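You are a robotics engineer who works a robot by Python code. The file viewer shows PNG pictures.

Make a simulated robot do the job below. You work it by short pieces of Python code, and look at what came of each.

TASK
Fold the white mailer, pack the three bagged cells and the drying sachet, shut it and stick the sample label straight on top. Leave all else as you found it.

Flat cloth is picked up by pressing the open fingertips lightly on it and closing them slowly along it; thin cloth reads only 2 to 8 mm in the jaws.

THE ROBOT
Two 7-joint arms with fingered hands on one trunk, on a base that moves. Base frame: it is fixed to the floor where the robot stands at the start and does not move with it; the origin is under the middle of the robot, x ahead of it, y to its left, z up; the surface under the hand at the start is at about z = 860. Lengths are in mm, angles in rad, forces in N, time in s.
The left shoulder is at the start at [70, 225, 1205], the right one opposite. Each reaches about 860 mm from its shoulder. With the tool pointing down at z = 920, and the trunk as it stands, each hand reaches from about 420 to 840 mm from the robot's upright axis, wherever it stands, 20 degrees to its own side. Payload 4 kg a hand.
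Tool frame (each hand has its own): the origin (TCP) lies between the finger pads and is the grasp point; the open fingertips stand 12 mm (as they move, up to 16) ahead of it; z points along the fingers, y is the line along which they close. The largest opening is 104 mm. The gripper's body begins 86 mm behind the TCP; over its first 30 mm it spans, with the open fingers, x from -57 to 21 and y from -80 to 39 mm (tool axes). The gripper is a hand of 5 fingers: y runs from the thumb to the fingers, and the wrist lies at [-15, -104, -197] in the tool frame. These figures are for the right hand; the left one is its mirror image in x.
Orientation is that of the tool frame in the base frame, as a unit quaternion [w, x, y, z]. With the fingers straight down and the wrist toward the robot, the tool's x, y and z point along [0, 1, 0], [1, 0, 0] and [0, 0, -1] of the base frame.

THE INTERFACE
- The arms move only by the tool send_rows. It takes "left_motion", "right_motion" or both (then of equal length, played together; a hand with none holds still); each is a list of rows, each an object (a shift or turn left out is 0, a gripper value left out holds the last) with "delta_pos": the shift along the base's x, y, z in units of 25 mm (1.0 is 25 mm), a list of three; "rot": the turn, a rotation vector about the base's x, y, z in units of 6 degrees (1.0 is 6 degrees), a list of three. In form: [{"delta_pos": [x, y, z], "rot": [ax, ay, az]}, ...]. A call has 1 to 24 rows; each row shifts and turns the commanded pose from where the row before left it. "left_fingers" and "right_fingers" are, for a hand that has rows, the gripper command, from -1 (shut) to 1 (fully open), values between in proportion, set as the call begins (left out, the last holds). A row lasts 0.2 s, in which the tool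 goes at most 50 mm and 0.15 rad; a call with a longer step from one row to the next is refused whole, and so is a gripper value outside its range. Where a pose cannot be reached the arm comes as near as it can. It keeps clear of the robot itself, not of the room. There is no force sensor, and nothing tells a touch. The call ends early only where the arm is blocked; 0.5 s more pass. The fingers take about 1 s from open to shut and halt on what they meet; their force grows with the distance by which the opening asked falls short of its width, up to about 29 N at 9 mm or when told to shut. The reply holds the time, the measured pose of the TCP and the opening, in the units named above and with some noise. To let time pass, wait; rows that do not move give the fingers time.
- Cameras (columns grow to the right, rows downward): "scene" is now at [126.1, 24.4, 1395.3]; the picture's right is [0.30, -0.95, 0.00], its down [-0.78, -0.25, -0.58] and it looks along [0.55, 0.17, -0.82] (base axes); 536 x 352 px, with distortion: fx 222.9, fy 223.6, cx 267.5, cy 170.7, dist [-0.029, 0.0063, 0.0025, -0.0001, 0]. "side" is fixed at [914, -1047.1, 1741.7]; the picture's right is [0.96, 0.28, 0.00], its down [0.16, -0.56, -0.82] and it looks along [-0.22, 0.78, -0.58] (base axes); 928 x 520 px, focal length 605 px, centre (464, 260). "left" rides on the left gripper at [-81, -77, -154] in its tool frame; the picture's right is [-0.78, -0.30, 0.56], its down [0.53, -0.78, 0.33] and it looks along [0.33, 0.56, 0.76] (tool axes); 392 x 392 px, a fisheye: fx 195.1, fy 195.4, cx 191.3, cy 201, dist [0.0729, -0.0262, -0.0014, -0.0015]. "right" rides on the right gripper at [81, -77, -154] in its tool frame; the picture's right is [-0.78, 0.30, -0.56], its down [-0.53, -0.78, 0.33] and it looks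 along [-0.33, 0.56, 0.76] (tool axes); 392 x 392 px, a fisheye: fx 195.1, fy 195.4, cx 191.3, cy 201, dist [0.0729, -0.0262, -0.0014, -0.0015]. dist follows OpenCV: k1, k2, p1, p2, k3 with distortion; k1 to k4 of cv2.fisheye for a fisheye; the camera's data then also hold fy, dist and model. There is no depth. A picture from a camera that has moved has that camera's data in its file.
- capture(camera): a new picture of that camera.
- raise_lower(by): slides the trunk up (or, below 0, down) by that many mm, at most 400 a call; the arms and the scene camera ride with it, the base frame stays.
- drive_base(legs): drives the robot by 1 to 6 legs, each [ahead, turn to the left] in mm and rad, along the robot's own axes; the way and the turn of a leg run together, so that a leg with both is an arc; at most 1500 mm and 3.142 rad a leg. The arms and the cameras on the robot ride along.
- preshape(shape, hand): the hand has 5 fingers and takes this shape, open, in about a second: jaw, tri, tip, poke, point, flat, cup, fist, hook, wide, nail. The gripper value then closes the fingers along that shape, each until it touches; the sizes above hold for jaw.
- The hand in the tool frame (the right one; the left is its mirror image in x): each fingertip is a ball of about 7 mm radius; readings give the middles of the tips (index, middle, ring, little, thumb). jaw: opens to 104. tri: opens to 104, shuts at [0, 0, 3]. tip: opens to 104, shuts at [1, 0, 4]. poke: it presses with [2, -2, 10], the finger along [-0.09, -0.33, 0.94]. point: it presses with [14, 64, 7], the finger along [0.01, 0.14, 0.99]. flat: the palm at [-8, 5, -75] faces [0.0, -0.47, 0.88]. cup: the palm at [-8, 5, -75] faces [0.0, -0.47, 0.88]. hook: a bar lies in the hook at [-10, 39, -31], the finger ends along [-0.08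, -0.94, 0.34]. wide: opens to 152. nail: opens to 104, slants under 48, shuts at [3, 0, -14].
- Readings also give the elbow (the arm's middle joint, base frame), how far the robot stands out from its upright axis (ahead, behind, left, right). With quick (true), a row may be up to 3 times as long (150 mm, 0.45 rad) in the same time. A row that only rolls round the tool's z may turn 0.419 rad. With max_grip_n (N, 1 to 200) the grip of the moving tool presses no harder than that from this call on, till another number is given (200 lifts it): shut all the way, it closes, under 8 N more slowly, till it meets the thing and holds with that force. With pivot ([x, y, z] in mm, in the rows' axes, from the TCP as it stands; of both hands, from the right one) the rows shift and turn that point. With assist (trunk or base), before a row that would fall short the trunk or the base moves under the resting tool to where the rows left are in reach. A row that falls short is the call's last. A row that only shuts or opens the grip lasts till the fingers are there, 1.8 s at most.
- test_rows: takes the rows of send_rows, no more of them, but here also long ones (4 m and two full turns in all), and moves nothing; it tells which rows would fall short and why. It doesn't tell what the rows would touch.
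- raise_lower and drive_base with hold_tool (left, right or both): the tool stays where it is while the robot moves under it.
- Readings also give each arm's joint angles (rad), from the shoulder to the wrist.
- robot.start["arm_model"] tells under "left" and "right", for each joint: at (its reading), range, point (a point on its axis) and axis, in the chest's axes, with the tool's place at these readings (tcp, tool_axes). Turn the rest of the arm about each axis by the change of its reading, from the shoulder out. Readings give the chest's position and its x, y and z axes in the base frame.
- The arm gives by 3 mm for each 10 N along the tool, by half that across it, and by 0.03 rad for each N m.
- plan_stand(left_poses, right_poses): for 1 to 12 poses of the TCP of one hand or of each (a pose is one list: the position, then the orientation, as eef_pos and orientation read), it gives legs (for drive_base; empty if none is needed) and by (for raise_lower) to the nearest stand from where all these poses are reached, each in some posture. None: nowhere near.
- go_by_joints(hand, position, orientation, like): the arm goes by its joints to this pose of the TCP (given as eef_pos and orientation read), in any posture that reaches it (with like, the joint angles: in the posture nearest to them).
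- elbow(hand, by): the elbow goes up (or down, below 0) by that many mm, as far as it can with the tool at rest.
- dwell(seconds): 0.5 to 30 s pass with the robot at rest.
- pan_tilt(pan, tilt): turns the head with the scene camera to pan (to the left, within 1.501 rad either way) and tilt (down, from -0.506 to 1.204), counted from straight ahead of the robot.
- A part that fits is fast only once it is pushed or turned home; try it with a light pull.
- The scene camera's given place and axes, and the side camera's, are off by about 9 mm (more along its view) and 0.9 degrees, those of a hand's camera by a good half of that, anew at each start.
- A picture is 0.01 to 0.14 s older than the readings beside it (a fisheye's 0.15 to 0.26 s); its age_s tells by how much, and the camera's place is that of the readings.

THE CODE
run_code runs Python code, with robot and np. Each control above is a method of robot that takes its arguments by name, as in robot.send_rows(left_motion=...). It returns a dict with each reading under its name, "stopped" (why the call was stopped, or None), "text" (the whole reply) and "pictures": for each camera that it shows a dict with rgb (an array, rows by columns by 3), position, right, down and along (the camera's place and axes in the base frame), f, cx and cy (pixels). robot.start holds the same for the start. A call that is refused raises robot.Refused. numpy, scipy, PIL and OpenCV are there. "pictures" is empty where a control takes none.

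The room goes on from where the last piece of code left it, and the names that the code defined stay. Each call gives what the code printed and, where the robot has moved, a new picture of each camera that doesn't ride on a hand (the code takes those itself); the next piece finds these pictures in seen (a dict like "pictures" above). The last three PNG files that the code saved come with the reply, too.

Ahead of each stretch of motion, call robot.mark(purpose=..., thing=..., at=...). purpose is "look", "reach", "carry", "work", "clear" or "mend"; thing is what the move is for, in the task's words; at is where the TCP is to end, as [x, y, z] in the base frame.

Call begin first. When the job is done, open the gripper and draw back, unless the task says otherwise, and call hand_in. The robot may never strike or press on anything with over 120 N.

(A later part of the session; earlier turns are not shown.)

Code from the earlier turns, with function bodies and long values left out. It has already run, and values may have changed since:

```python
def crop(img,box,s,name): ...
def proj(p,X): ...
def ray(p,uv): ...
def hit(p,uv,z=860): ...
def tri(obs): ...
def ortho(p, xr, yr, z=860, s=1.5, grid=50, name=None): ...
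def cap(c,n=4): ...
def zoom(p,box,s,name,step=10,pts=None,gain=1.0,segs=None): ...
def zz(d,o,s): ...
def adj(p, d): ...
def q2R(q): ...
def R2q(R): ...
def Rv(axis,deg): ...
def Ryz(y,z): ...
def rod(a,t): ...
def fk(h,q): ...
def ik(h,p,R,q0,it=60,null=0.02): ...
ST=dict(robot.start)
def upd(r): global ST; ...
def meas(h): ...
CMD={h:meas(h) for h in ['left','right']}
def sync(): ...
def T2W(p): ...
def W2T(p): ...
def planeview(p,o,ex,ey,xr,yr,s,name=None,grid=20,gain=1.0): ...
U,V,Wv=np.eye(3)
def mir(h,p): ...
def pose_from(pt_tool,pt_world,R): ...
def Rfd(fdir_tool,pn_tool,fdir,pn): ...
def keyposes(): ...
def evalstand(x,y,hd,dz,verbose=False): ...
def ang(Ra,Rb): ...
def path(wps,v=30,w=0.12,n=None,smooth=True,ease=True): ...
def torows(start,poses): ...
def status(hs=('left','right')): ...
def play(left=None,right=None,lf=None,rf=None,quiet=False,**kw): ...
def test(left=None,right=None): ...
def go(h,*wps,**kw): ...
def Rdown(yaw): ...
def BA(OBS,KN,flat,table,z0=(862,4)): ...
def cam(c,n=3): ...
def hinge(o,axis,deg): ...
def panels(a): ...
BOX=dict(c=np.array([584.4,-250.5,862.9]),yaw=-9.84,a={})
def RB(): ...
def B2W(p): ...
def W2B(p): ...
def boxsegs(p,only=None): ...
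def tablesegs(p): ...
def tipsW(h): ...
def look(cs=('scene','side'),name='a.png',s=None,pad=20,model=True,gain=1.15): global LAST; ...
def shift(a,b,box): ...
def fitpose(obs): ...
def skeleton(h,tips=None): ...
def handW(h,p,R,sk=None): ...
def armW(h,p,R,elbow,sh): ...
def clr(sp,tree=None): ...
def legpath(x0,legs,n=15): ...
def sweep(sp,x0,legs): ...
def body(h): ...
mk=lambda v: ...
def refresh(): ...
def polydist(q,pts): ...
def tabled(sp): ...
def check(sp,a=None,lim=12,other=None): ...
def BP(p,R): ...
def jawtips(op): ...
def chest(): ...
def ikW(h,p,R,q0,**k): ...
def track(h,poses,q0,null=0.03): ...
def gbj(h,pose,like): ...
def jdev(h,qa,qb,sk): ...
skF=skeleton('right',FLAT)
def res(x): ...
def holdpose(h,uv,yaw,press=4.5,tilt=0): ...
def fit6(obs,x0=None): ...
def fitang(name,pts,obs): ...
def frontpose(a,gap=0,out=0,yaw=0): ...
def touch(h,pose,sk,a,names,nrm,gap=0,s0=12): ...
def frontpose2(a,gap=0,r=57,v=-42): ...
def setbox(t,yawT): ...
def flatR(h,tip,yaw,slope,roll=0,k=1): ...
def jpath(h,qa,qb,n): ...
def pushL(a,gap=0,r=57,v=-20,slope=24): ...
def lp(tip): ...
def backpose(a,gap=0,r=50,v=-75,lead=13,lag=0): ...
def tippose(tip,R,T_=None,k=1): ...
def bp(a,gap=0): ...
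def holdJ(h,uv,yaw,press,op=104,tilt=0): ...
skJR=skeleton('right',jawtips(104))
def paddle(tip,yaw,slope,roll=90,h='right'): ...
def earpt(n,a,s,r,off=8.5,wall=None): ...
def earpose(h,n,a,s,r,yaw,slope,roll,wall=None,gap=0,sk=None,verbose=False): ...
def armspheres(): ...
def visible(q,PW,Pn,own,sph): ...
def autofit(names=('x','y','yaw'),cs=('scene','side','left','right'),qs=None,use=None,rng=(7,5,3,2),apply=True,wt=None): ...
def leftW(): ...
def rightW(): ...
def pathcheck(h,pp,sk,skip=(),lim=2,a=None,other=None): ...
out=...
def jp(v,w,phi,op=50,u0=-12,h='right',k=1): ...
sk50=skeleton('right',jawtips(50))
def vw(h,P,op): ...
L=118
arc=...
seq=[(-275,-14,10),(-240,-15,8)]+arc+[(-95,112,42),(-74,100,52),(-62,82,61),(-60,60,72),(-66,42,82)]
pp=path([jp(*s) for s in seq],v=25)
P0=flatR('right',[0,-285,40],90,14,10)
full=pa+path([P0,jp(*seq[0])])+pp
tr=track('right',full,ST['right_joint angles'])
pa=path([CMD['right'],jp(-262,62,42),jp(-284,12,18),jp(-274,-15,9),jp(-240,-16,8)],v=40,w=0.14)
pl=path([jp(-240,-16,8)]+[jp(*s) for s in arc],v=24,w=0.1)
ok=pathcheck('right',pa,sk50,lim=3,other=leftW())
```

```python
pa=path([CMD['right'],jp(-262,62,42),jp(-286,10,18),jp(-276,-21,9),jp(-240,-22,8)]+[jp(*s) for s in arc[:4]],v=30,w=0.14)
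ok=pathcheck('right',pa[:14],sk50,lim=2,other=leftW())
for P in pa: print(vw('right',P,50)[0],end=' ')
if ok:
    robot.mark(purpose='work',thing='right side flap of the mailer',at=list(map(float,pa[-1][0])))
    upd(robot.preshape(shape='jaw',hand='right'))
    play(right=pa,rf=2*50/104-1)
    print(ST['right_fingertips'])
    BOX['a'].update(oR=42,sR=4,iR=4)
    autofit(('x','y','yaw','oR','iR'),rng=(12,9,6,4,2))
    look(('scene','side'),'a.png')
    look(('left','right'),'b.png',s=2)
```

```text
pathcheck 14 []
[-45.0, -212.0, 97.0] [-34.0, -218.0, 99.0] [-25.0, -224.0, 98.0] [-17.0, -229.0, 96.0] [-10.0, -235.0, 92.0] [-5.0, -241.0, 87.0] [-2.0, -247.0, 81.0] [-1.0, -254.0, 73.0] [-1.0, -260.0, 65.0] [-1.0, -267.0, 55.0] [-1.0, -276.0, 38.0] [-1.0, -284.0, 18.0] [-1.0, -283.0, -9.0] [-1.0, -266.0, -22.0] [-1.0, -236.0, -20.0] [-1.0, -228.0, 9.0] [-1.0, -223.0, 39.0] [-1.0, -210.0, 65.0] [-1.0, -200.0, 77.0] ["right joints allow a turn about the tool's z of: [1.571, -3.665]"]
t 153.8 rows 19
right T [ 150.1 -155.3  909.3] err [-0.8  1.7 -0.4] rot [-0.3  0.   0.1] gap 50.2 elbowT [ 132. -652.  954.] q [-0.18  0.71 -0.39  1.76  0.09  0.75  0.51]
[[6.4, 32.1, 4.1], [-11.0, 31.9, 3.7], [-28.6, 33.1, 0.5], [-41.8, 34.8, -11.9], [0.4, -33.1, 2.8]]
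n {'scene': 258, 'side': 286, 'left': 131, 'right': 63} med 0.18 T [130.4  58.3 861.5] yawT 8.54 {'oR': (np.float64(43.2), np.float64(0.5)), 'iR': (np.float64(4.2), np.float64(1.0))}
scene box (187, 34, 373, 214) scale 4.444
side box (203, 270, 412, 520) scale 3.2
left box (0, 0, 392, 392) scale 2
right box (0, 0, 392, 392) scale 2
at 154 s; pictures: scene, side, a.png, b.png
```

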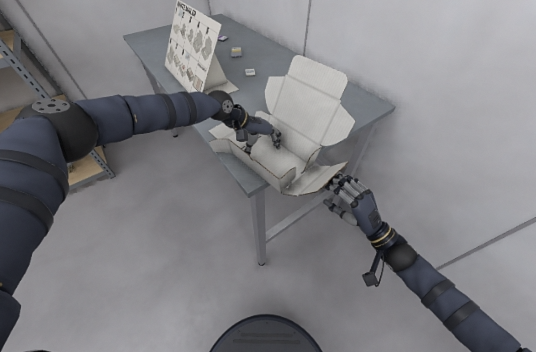

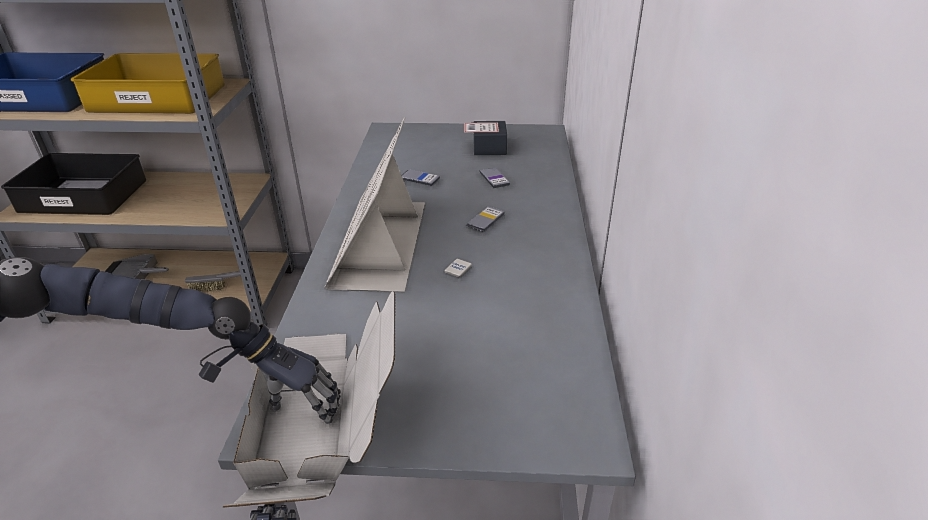

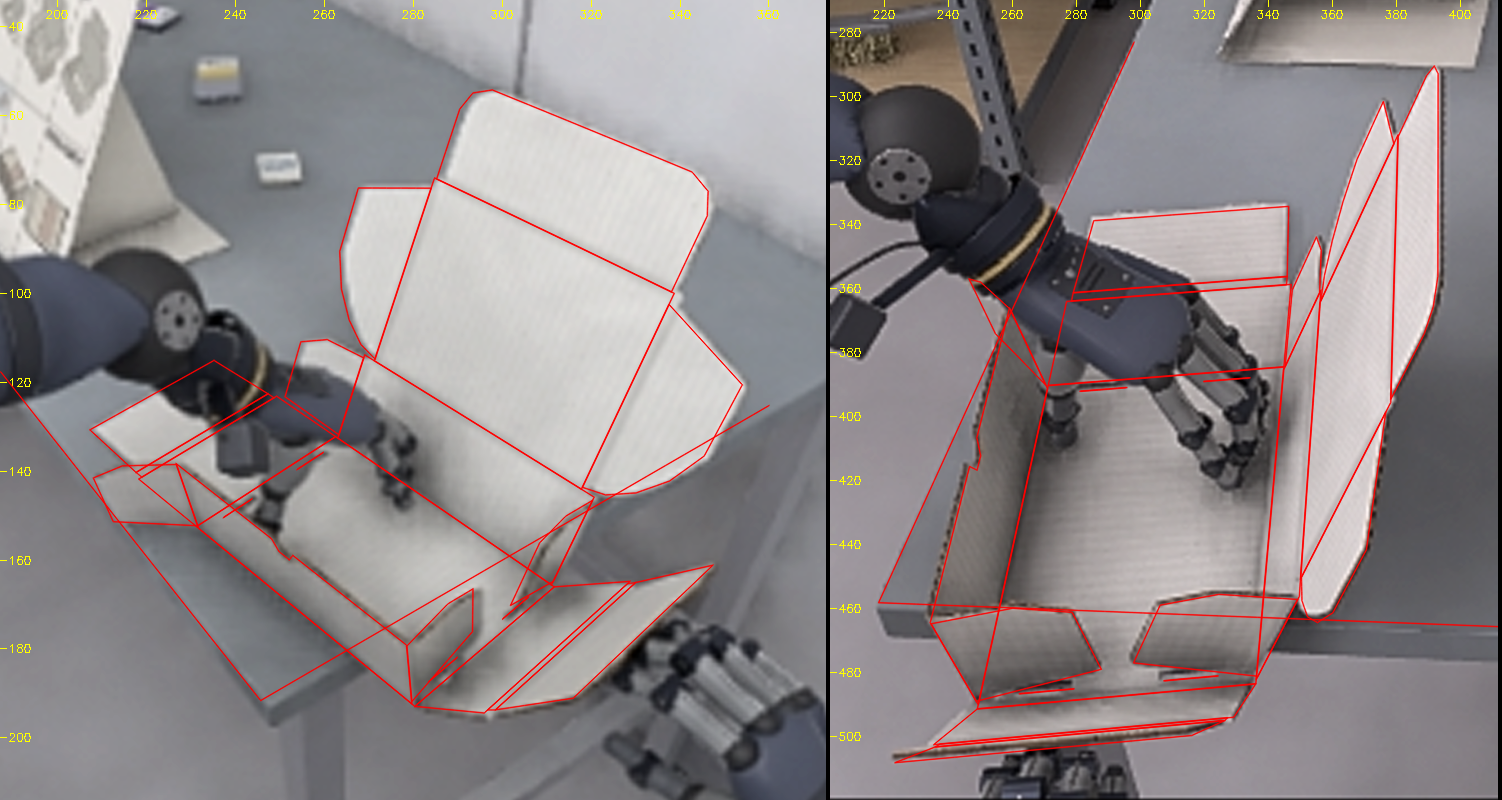

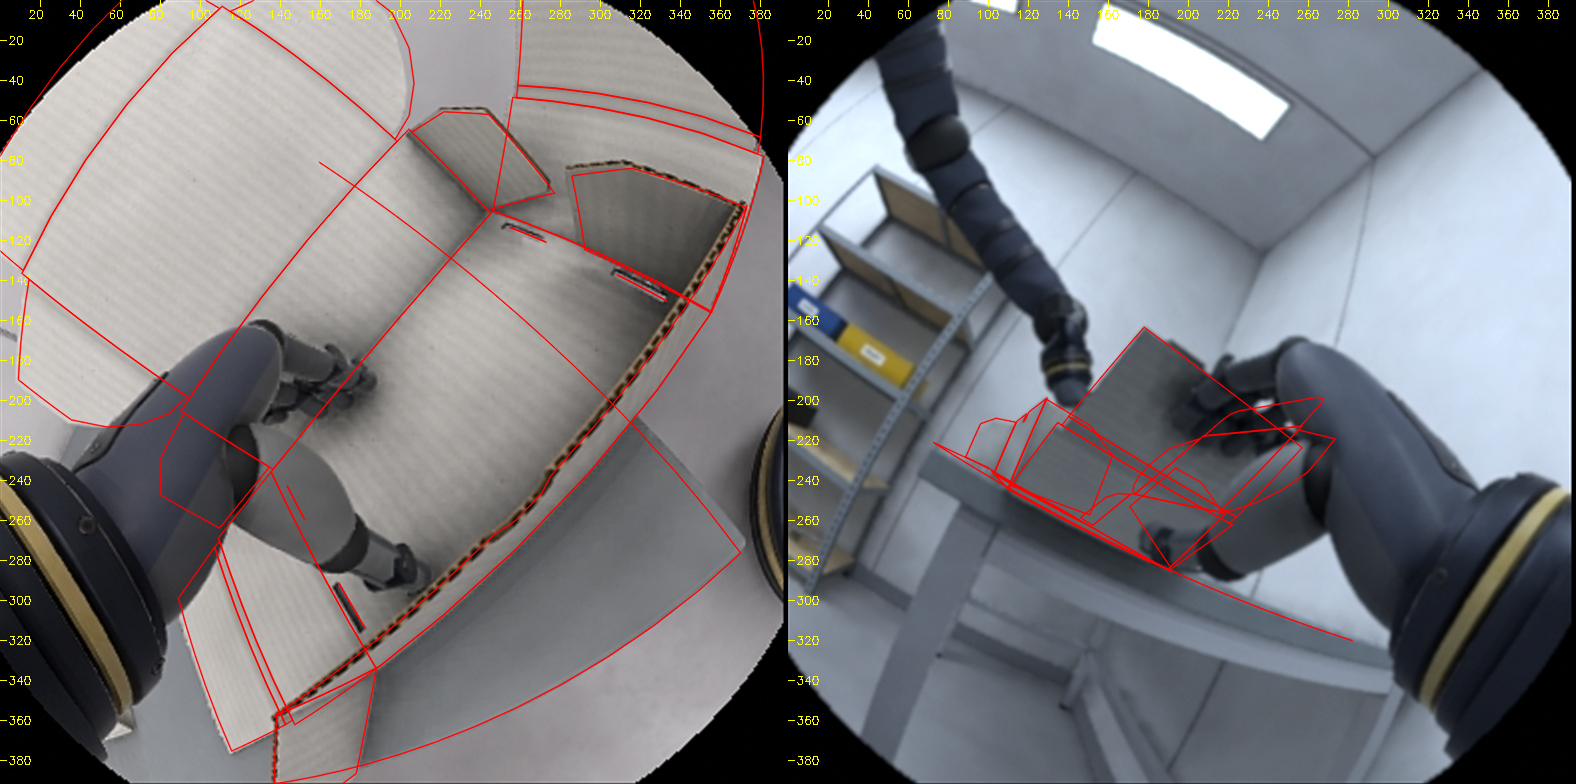

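```python
pl=path([CMD['right']]+[jp(*s) for s in arc[4:]]+[jp(-97,114,42),jp(-80,105,50)],v=22,w=0.1)
pathcheck('right',pl,sk50,skip=('iR','sR','oR'),lim=3,other=leftW())
r=test(right=pl)
if 'every row' in r['text']:
    robot.mark(purpose='work',thing='right side wall of the mailer',at=list(map(float,pl[-1][0])))
    play(right=pl)
    BOX['a'].update(oR=90,sR=28,iR=28,eBR=90)
    autofit(('x','y','yaw','oR','sR','iR'),rng=(12,9,6,4,2))
    look(('scene','side'),'a.png')
    look(('left','right'),'b.png',s=2)
```

```text
pathcheck 9 []
every row is in reach
right fingertips at the last pose, as now bent (base frame): [[442.0, -541.0, 969.0], [458.0, -535.0, 969.0], [475.0, -531.0, 973.0], [490.0, -532.0, 983.0], [466.0, -586.0, 928.0]]
["right joints allow a turn about the tool's z of: [2.094, -4.887]"]
t 156.0 rows 9
right T [135.  -51.1 952.7] err [0.2 0.6 1. ] rot [-0.  0. -0.] gap 49.4 elbowT [ 265. -550. 1054.] q [ 0.68  0.95 -1.08  2.05  0.3  -0.27  0.75]
n {'scene': 184, 'side': 215, 'left': 137, 'right': 108} med 0.16 T [130.2  58.1 861.5] yawT 8.54 {'oR': (np.float64(91.8), np.float64(0.6)), 'sR': (np.float64(33.5), np.float64(7.8)), 'iR': (np.float64(12.2), np.float64(8.0))}
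scene box (187, 34, 373, 212) scale 4.494
side box (213, 270, 412, 511) scale 3.32
left box (0, 0, 392, 392) scale 2
right box (0, 0, 392, 392) scale 2
at 156 s; pictures: scene, side, a.png, b.png
```

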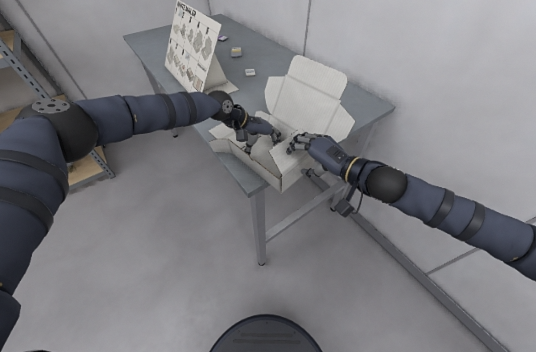

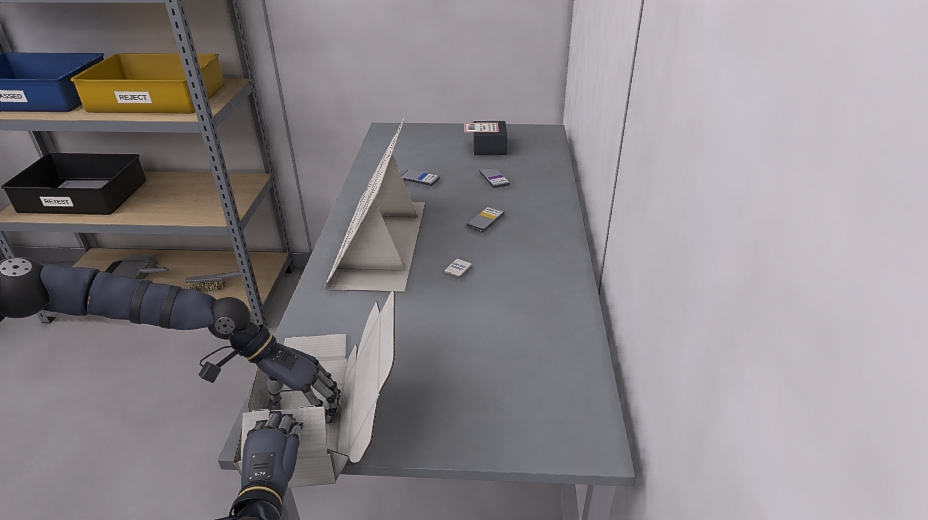

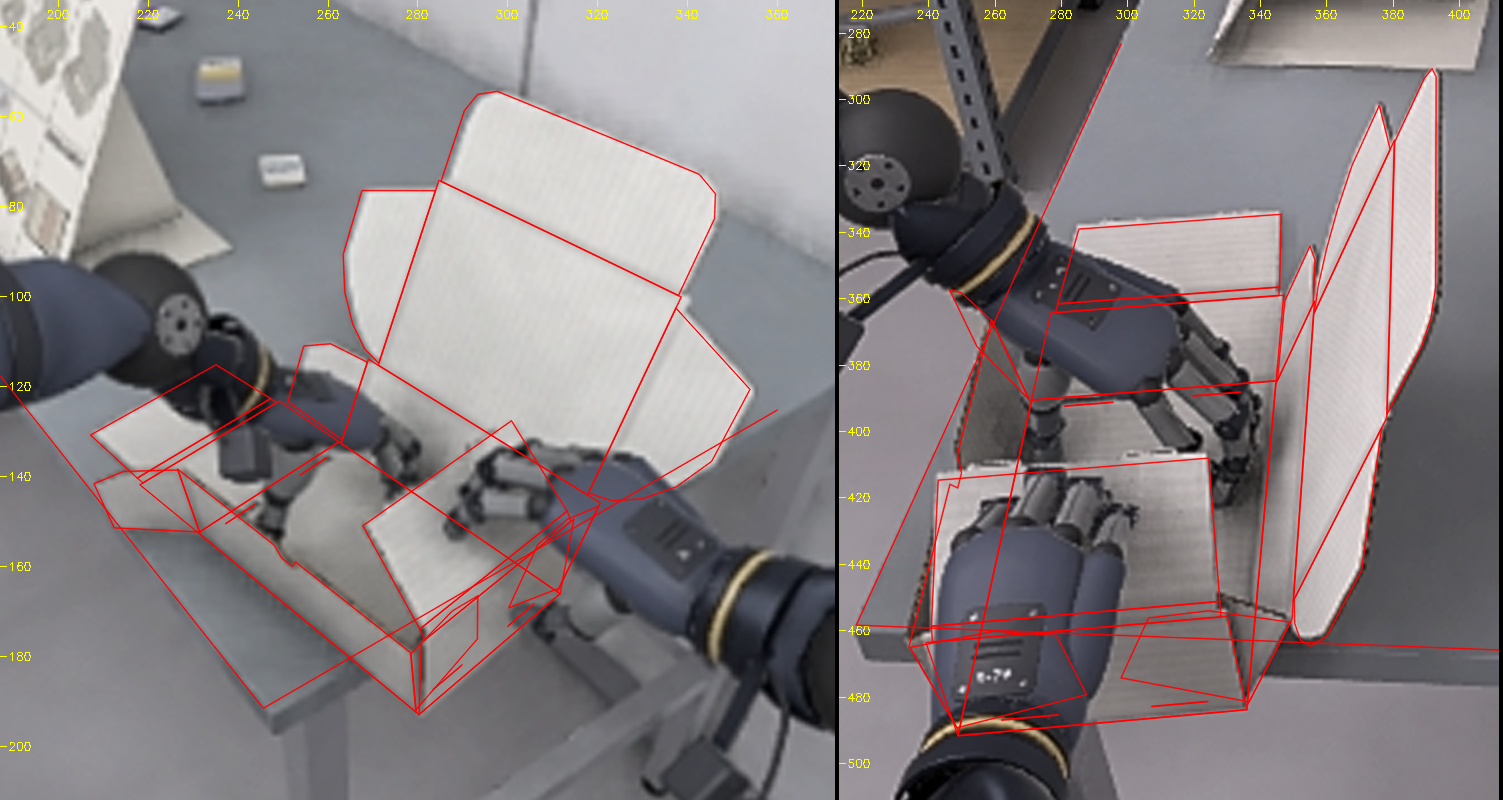

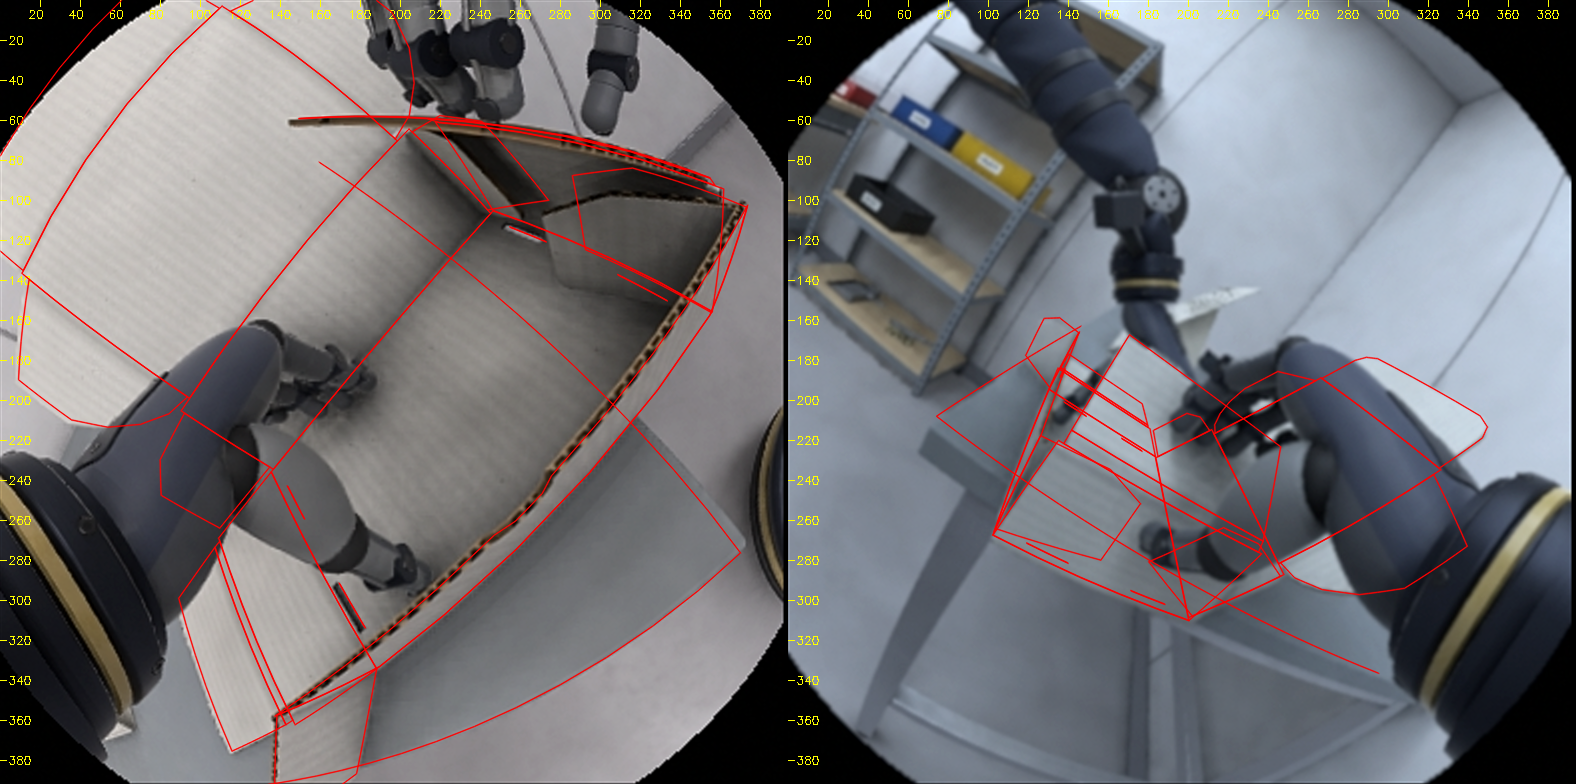

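```python
for ph_ in (60,64,68): print(ph_,vw('right',jp(-63,85,ph_),50))
pl=path([CMD['right'],jp(-69,95,58),jp(-63,85,65)],v=16,w=0.1)
robot.mark(purpose='work',thing='right inner wall of the mailer',at=list(map(float,pl[-1][0])))
play(right=pl)
BOX['a'].update(oR=90,sR=45,iR=45,eBR=100,eFR=100)
autofit(('x','y','yaw','oR','sR','iR','front','back'),rng=(12,9,6,4,2))
look(('scene','side'),'a.png',model=False)
look(('left','right'),'b.png',s=2.4,model=False)
print(ST['right_fingertips'])
```

```text
60 [[-1.0, -63.0, 85.0], [-12.0, -120.0, 54.0]]
64 [[-1.0, -63.0, 85.0], [-12.0, -122.0, 58.0]]
68 [[-1.0, -63.0, 85.0], [-12.0, -124.0, 62.0]]
["right joints allow a turn about the tool's z of: [1.745, -0.175]"]
t 157.4 rows 4
right T [131.3 -39.  943.8] err [-1.2 -1.1  3.9] rot [ 0.7 -0.2 -0.1] gap 50.7 elbowT [ 286. -501. 1093.] q [ 1.03  0.9  -1.34  2.01  0.62 -0.52  0.63]
n {'scene': 176, 'side': 205, 'left': 111, 'right': 133} med 0.16 T [130.3  57.3 861.5] yawT 8.55 {'oR': (np.float64(98.2), np.float64(0.7)), 'sR': (np.float64(36.8), np.float64(10.8)), 'iR': (np.float64(30.6), np.float64(11.0)), 'front': (np.float64(81.8), np.float64(0.3)), 'back': (np.float64(67.6), np.float64(0.1))}
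scene box (187, 33, 372, 212) scale 4.469
side box (212, 269, 405, 511) scale 3.306
left box (0, 0, 392, 392) scale 2.4
right box (0, 0, 392, 392) scale 2.4
[[6.6, 33.1, 4.1], [-11.4, 32.2, 3.4], [-28.6, 33.1, 0.5], [-41.8, 34.8, -11.9], [0.4, -33.1, 2.8]]
at 158 s; pictures: scene, side, a.png, b.png
```

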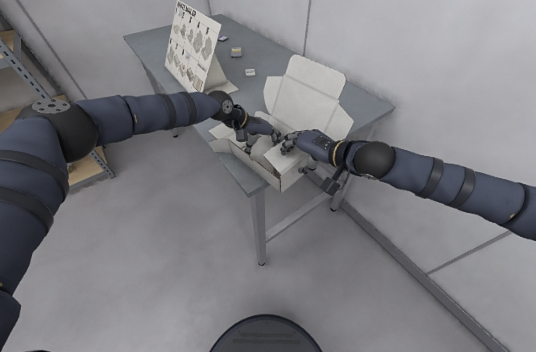

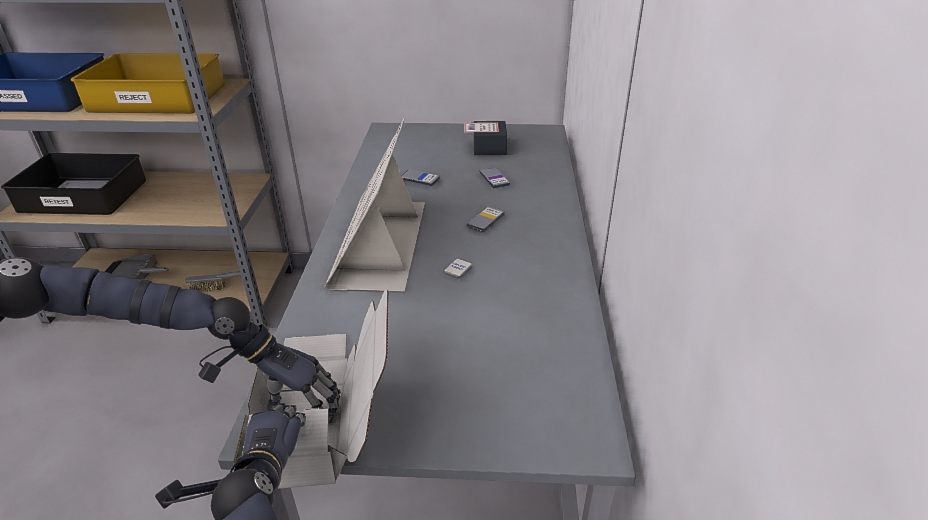

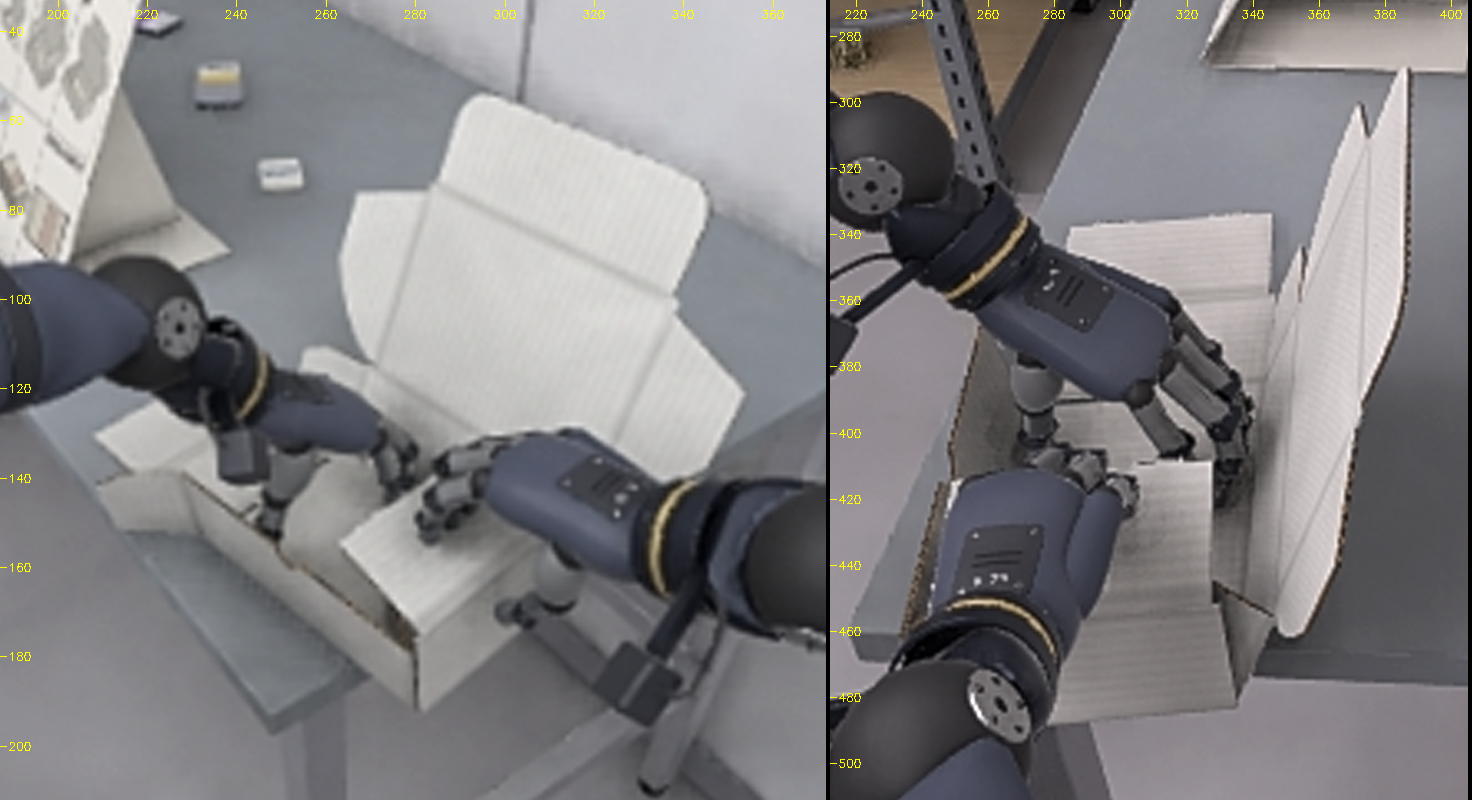

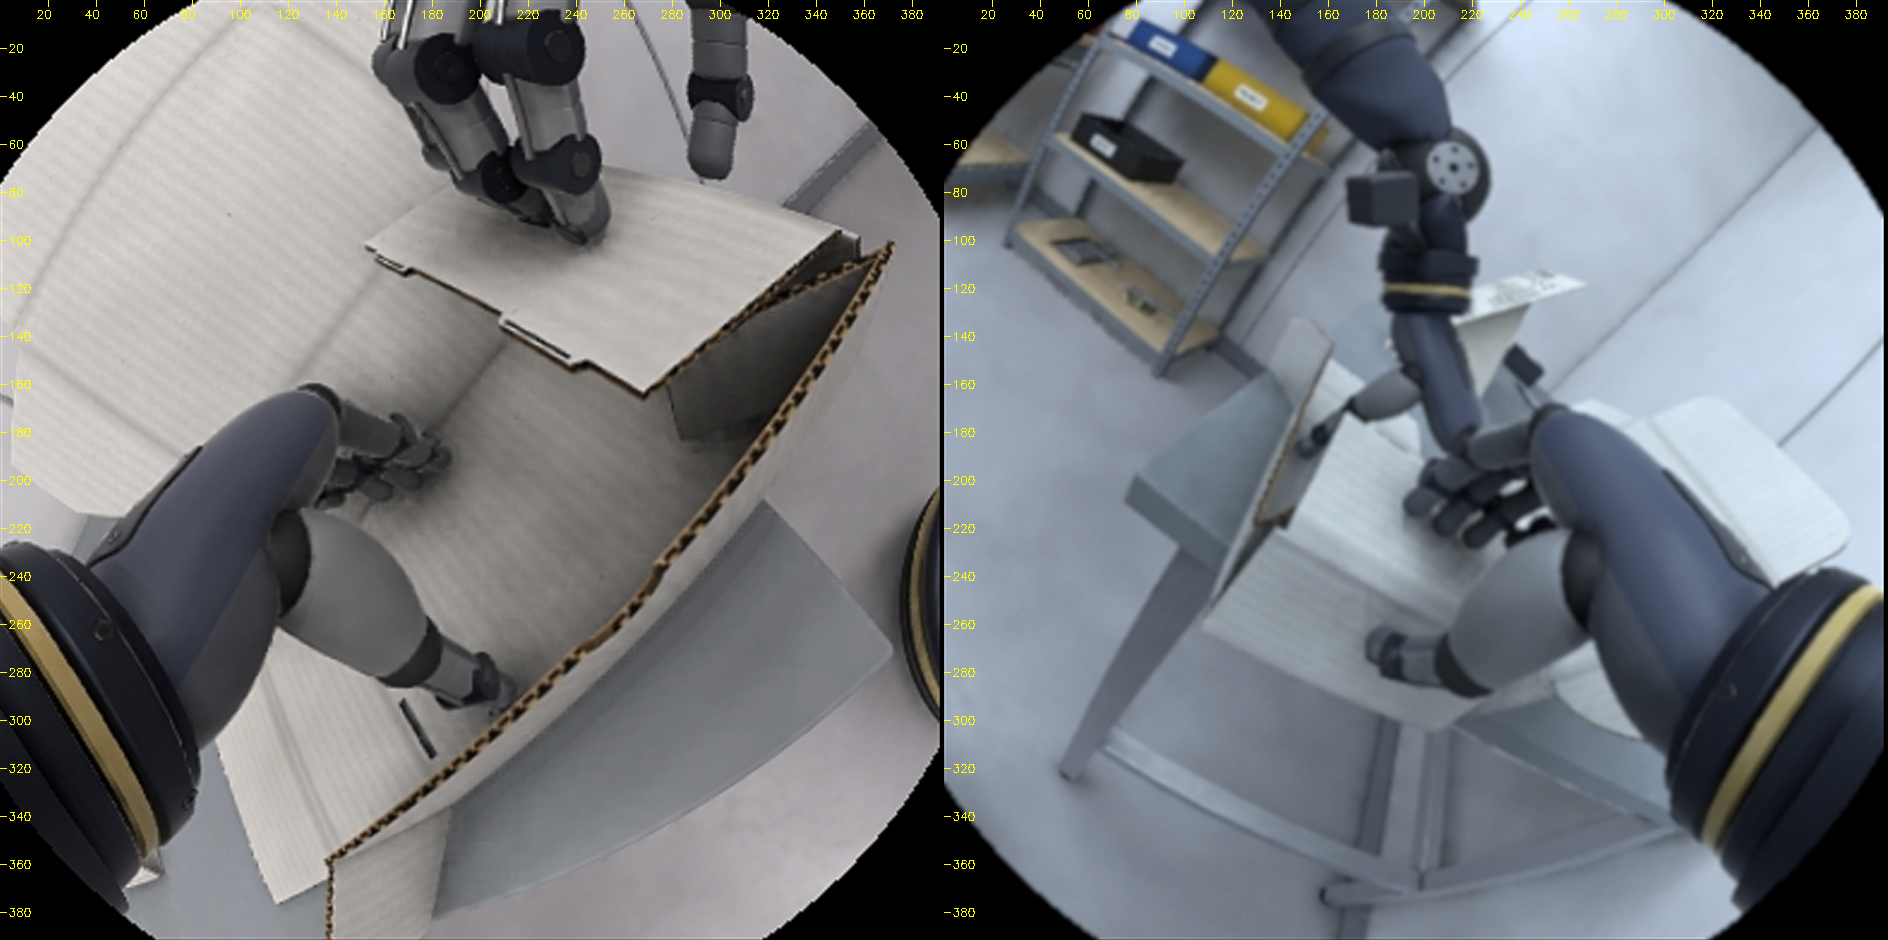

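```python
Pb=jp(-75,94,54); print(vw('right',Pb,50))
robot.mark(purpose='work',thing='right side wall of the mailer',at=list(map(float,Pb[0])))
play(right=path([CMD['right'],Pb],v=8,w=0.1))
BOX['a'].update(oR=91,sR=35,iR=35,eBR=100,eFR=108)
autofit(('x','y','yaw','oR','iR','front','back'),rng=(12,9,6,4,2))
look(('left','right'),'b.png',s=2.4)
```

```text
[[-1.0, -75.0, 94.0], [-12.0, -128.0, 57.0]]
["right joints allow a turn about the tool's z of: [2.094, -5.061]"]
t 158.5 rows 2
right T [133.  -47.7 945.8] err [-1.1  1.   3. ] rot [ 0.2 -0.   0.2] gap 50.8 elbowT [ 273. -539. 1065.] q [ 0.78  0.95 -1.18  2.04  0.37 -0.33  0.73]
n {'scene': 189, 'side': 221, 'left': 115, 'right': 109} med 0.15 T [129.9  58.2 861.5] yawT 8.68 {'oR': (np.float64(93.6), np.float64(0.4)), 'iR': (np.float64(26.7), np.float64(0.7)), 'front': (np.float64(81.8), np.float64(0.2)), 'back': (np.float64(67.5), np.float64(0.1))}
left box (0, 0, 392, 392) scale 2.4
right box (0, 0, 392, 392) scale 2.4
at 159 s; pictures: scene, side, b.png
```

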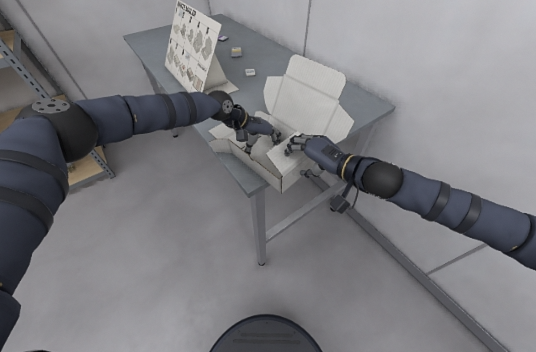

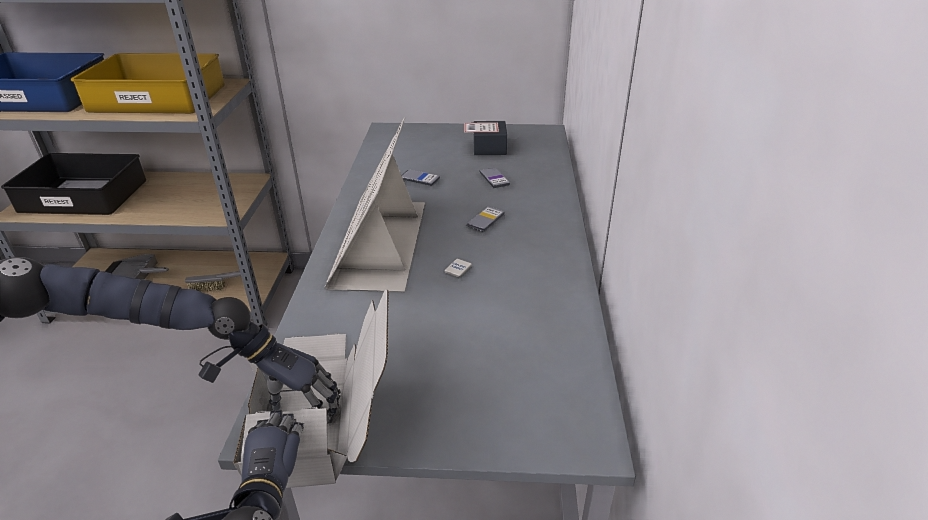

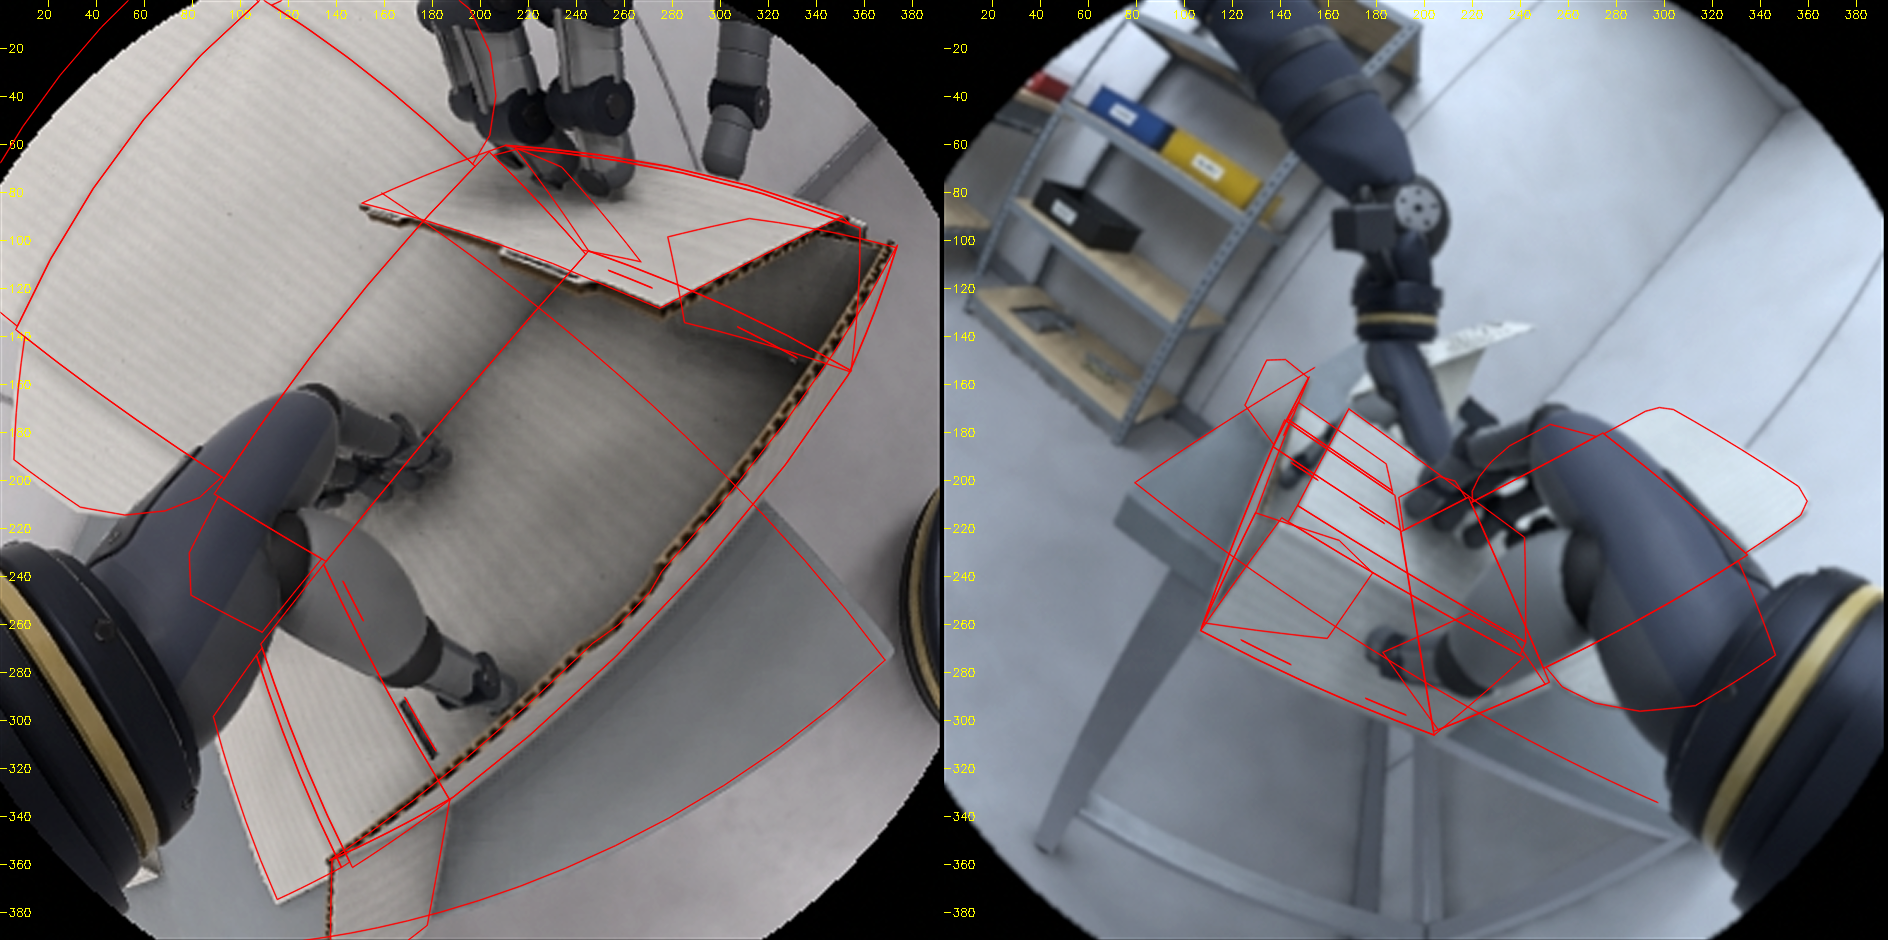

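```python
print(W2B(meas('left')[0]).round(),vw('right',meas('right'),50))
def hookL(u,w,v=20,yaw=0,pitch=0,op=60):
    R=Rv(Wv,yaw+1e-9)@Rv(V,-pitch+1e-9)@Ryz(U,-Wv); t=jawtips(op)*[-1,1,1]; return BP(np.array([u,v,w])-R@t[1],R)
sk60L=skeleton('left',jawtips(60))
def topedge(back,lid): 
    P=panels({**BOX['a'],'back':back,'lid':lid}); return P['tuck'][3].round(),P['dR'][4].round(),P['dR'][5].round()
for b_,l_ in ((67.5,0),(76,5),(85,18),(88,25)): print(b_,l_,topedge(b_,l_))
for v_,pitch in ((20,0),(20,12),(-10,10),(0,20)):
    wp=[CMD['left'],(B2W([5,42,110]),CMD['left'][1]),hookL(135,255,v_,0,pitch),hookL(170,276,v_,0,pitch),hookL(192,262,v_,0,pitch),hookL(190,232,v_,0,pitch),hookL(120,245,v_,0,pitch*0.5),hookL(30,238,v_,0,0)]
    pp=path(wp,v=35); tr=track('left',pp,ST['left_joint angles'])
    print(v_,pitch,'ep',max(t[1] for t in tr).round(1),'minq4',min(t[0][3] for t in tr).round(2),'marg',min(t[4] for t in tr).round(2)); pathcheck('left',pp[:-7],sk60L,lim=3,other=rightW())
    for t in tr[::5]: print('  ',t[0].round(2))
```

```text
[ 0. 40. 12.] [[-2.0, -75.0, 97.0], [-13.0, -128.0, 60.0]]
67.5 0 (array([175., -76., 251.]), array([ 121., -161.,  121.]), array([ 140., -161.,  165.]))
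76 5 (array([120., -76., 267.]), array([  98., -161.,  129.]), array([ 105., -161.,  176.]))
85 18 (array([ 32., -76., 267.]), array([  64., -161.,  130.]), array([  53., -161.,  176.]))
88 25 (array([ -5., -76., 256.]), array([  50., -161.,  127.]), array([  31., -161.,  170.]))
20 0 ep 20.3 minq4 0.06 marg 0.03
pathcheck 10 []
   [ 1.49  0.35 -1.88  1.14  1.98 -0.63 -0.52]
   [ 1.75  0.29 -1.78  1.14  1.9  -0.85 -0.18]
   [ 1.76 -0.36 -1.59  0.06  1.9  -1.13 -0.38]
   [ 1.82  0.35 -1.65  1.34  1.65 -1.    0.25]
20 12 ep 0.0 minq4 0.66 marg 0.35
pathcheck 10 []
   [ 1.49  0.35 -1.88  1.14  1.98 -0.62 -0.52]
   [ 1.73  0.35 -1.78  1.23  1.86 -0.73 -0.15]
   [ 1.74 -0.05 -1.65  0.66  1.81 -0.8  -0.08]
   [ 1.85  0.36 -1.71  1.36  1.68 -0.94  0.25]
-10 10 ep 0.0 minq4 0.71 marg 0.32
pathcheck 10 []
   [ 1.49  0.34 -1.87  1.13  1.98 -0.63 -0.52]
   [ 1.75  0.34 -1.8   1.26  1.85 -0.73 -0.1 ]
   [ 1.77 -0.08 -1.68  0.71  1.79 -0.82  0.01]
   [ 1.88  0.34 -1.73  1.42  1.65 -0.93  0.36]
0 20 ep 0.0 minq4 0.95 marg 0.47
pathcheck 10 []
   [ 1.49  0.34 -1.88  1.13  1.98 -0.63 -0.52]
   [ 1.73  0.39 -1.8   1.31  1.81 -0.63 -0.09]
   [ 1.75  0.06 -1.74  0.95  1.66 -0.56  0.18]
   [ 1.88  0.36 -1.75  1.42  1.66 -0.9   0.33]
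at 159 s; pictures: none, as the robot has not moved
```

```python
Pb=jp(-80,97,44,op=46); print(vw('right',Pb,46))
robot.mark(purpose='work',thing='right side wall of the mailer',at=list(map(float,Pb[0])))
play(right=path([CMD['right'],Pb],v=8,w=0.09),rf=2*46/104-1)
BOX['a'].update(oR=90,sR=30,iR=27,eBR=95,eFR=100)
autofit(('x','y','yaw','oR','iR','front','back'),rng=(12,9,6,4,2))
print(vw('right',meas('right'),46),ST['right_fingertips'])
look(('left','right'),'b.png',s=2.4,model=False)
```

```text
[[-1.0, -80.0, 97.0], [-12.0, -123.0, 54.0]]
["right joints allow a turn about the tool's z of: [1.745, -4.712]"]
t 159.7 rows 2
right T [133.2 -48.5 942.1] err [-0.8  0.2 -0.1] rot [-0.   0.2  0.1] gap 44.7 elbowT [ 247. -562. 1023.] q [ 0.5   0.9  -0.94  1.99  0.16 -0.14  0.77]
n {'scene': 192, 'side': 230, 'left': 124, 'right': 106} med 0.16 T [129.8  58.5 861.5] yawT 8.52 {'oR': (np.float64(92.8), np.float64(0.4)), 'iR': (np.float64(26.9), np.float64(0.7)), 'front': (np.float64(82.6), np.float64(0.3)), 'back': (np.float64(67.4), np.float64(0.1))}
[[-2.0, -80.0, 97.0], [-12.0, -123.0, 54.0]] [[5.9, 30.5, 3.7], [-11.1, 28.4, 2.8], [-28.3, 30.9, 0.2], [-41.6, 33.4, -12.5], [-0.7, -28.8, 3.2]]
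left box (0, 0, 392, 392) scale 2.4
right box (0, 0, 392, 392) scale 2.4
at 160 s; pictures: scene, side, b.png
```

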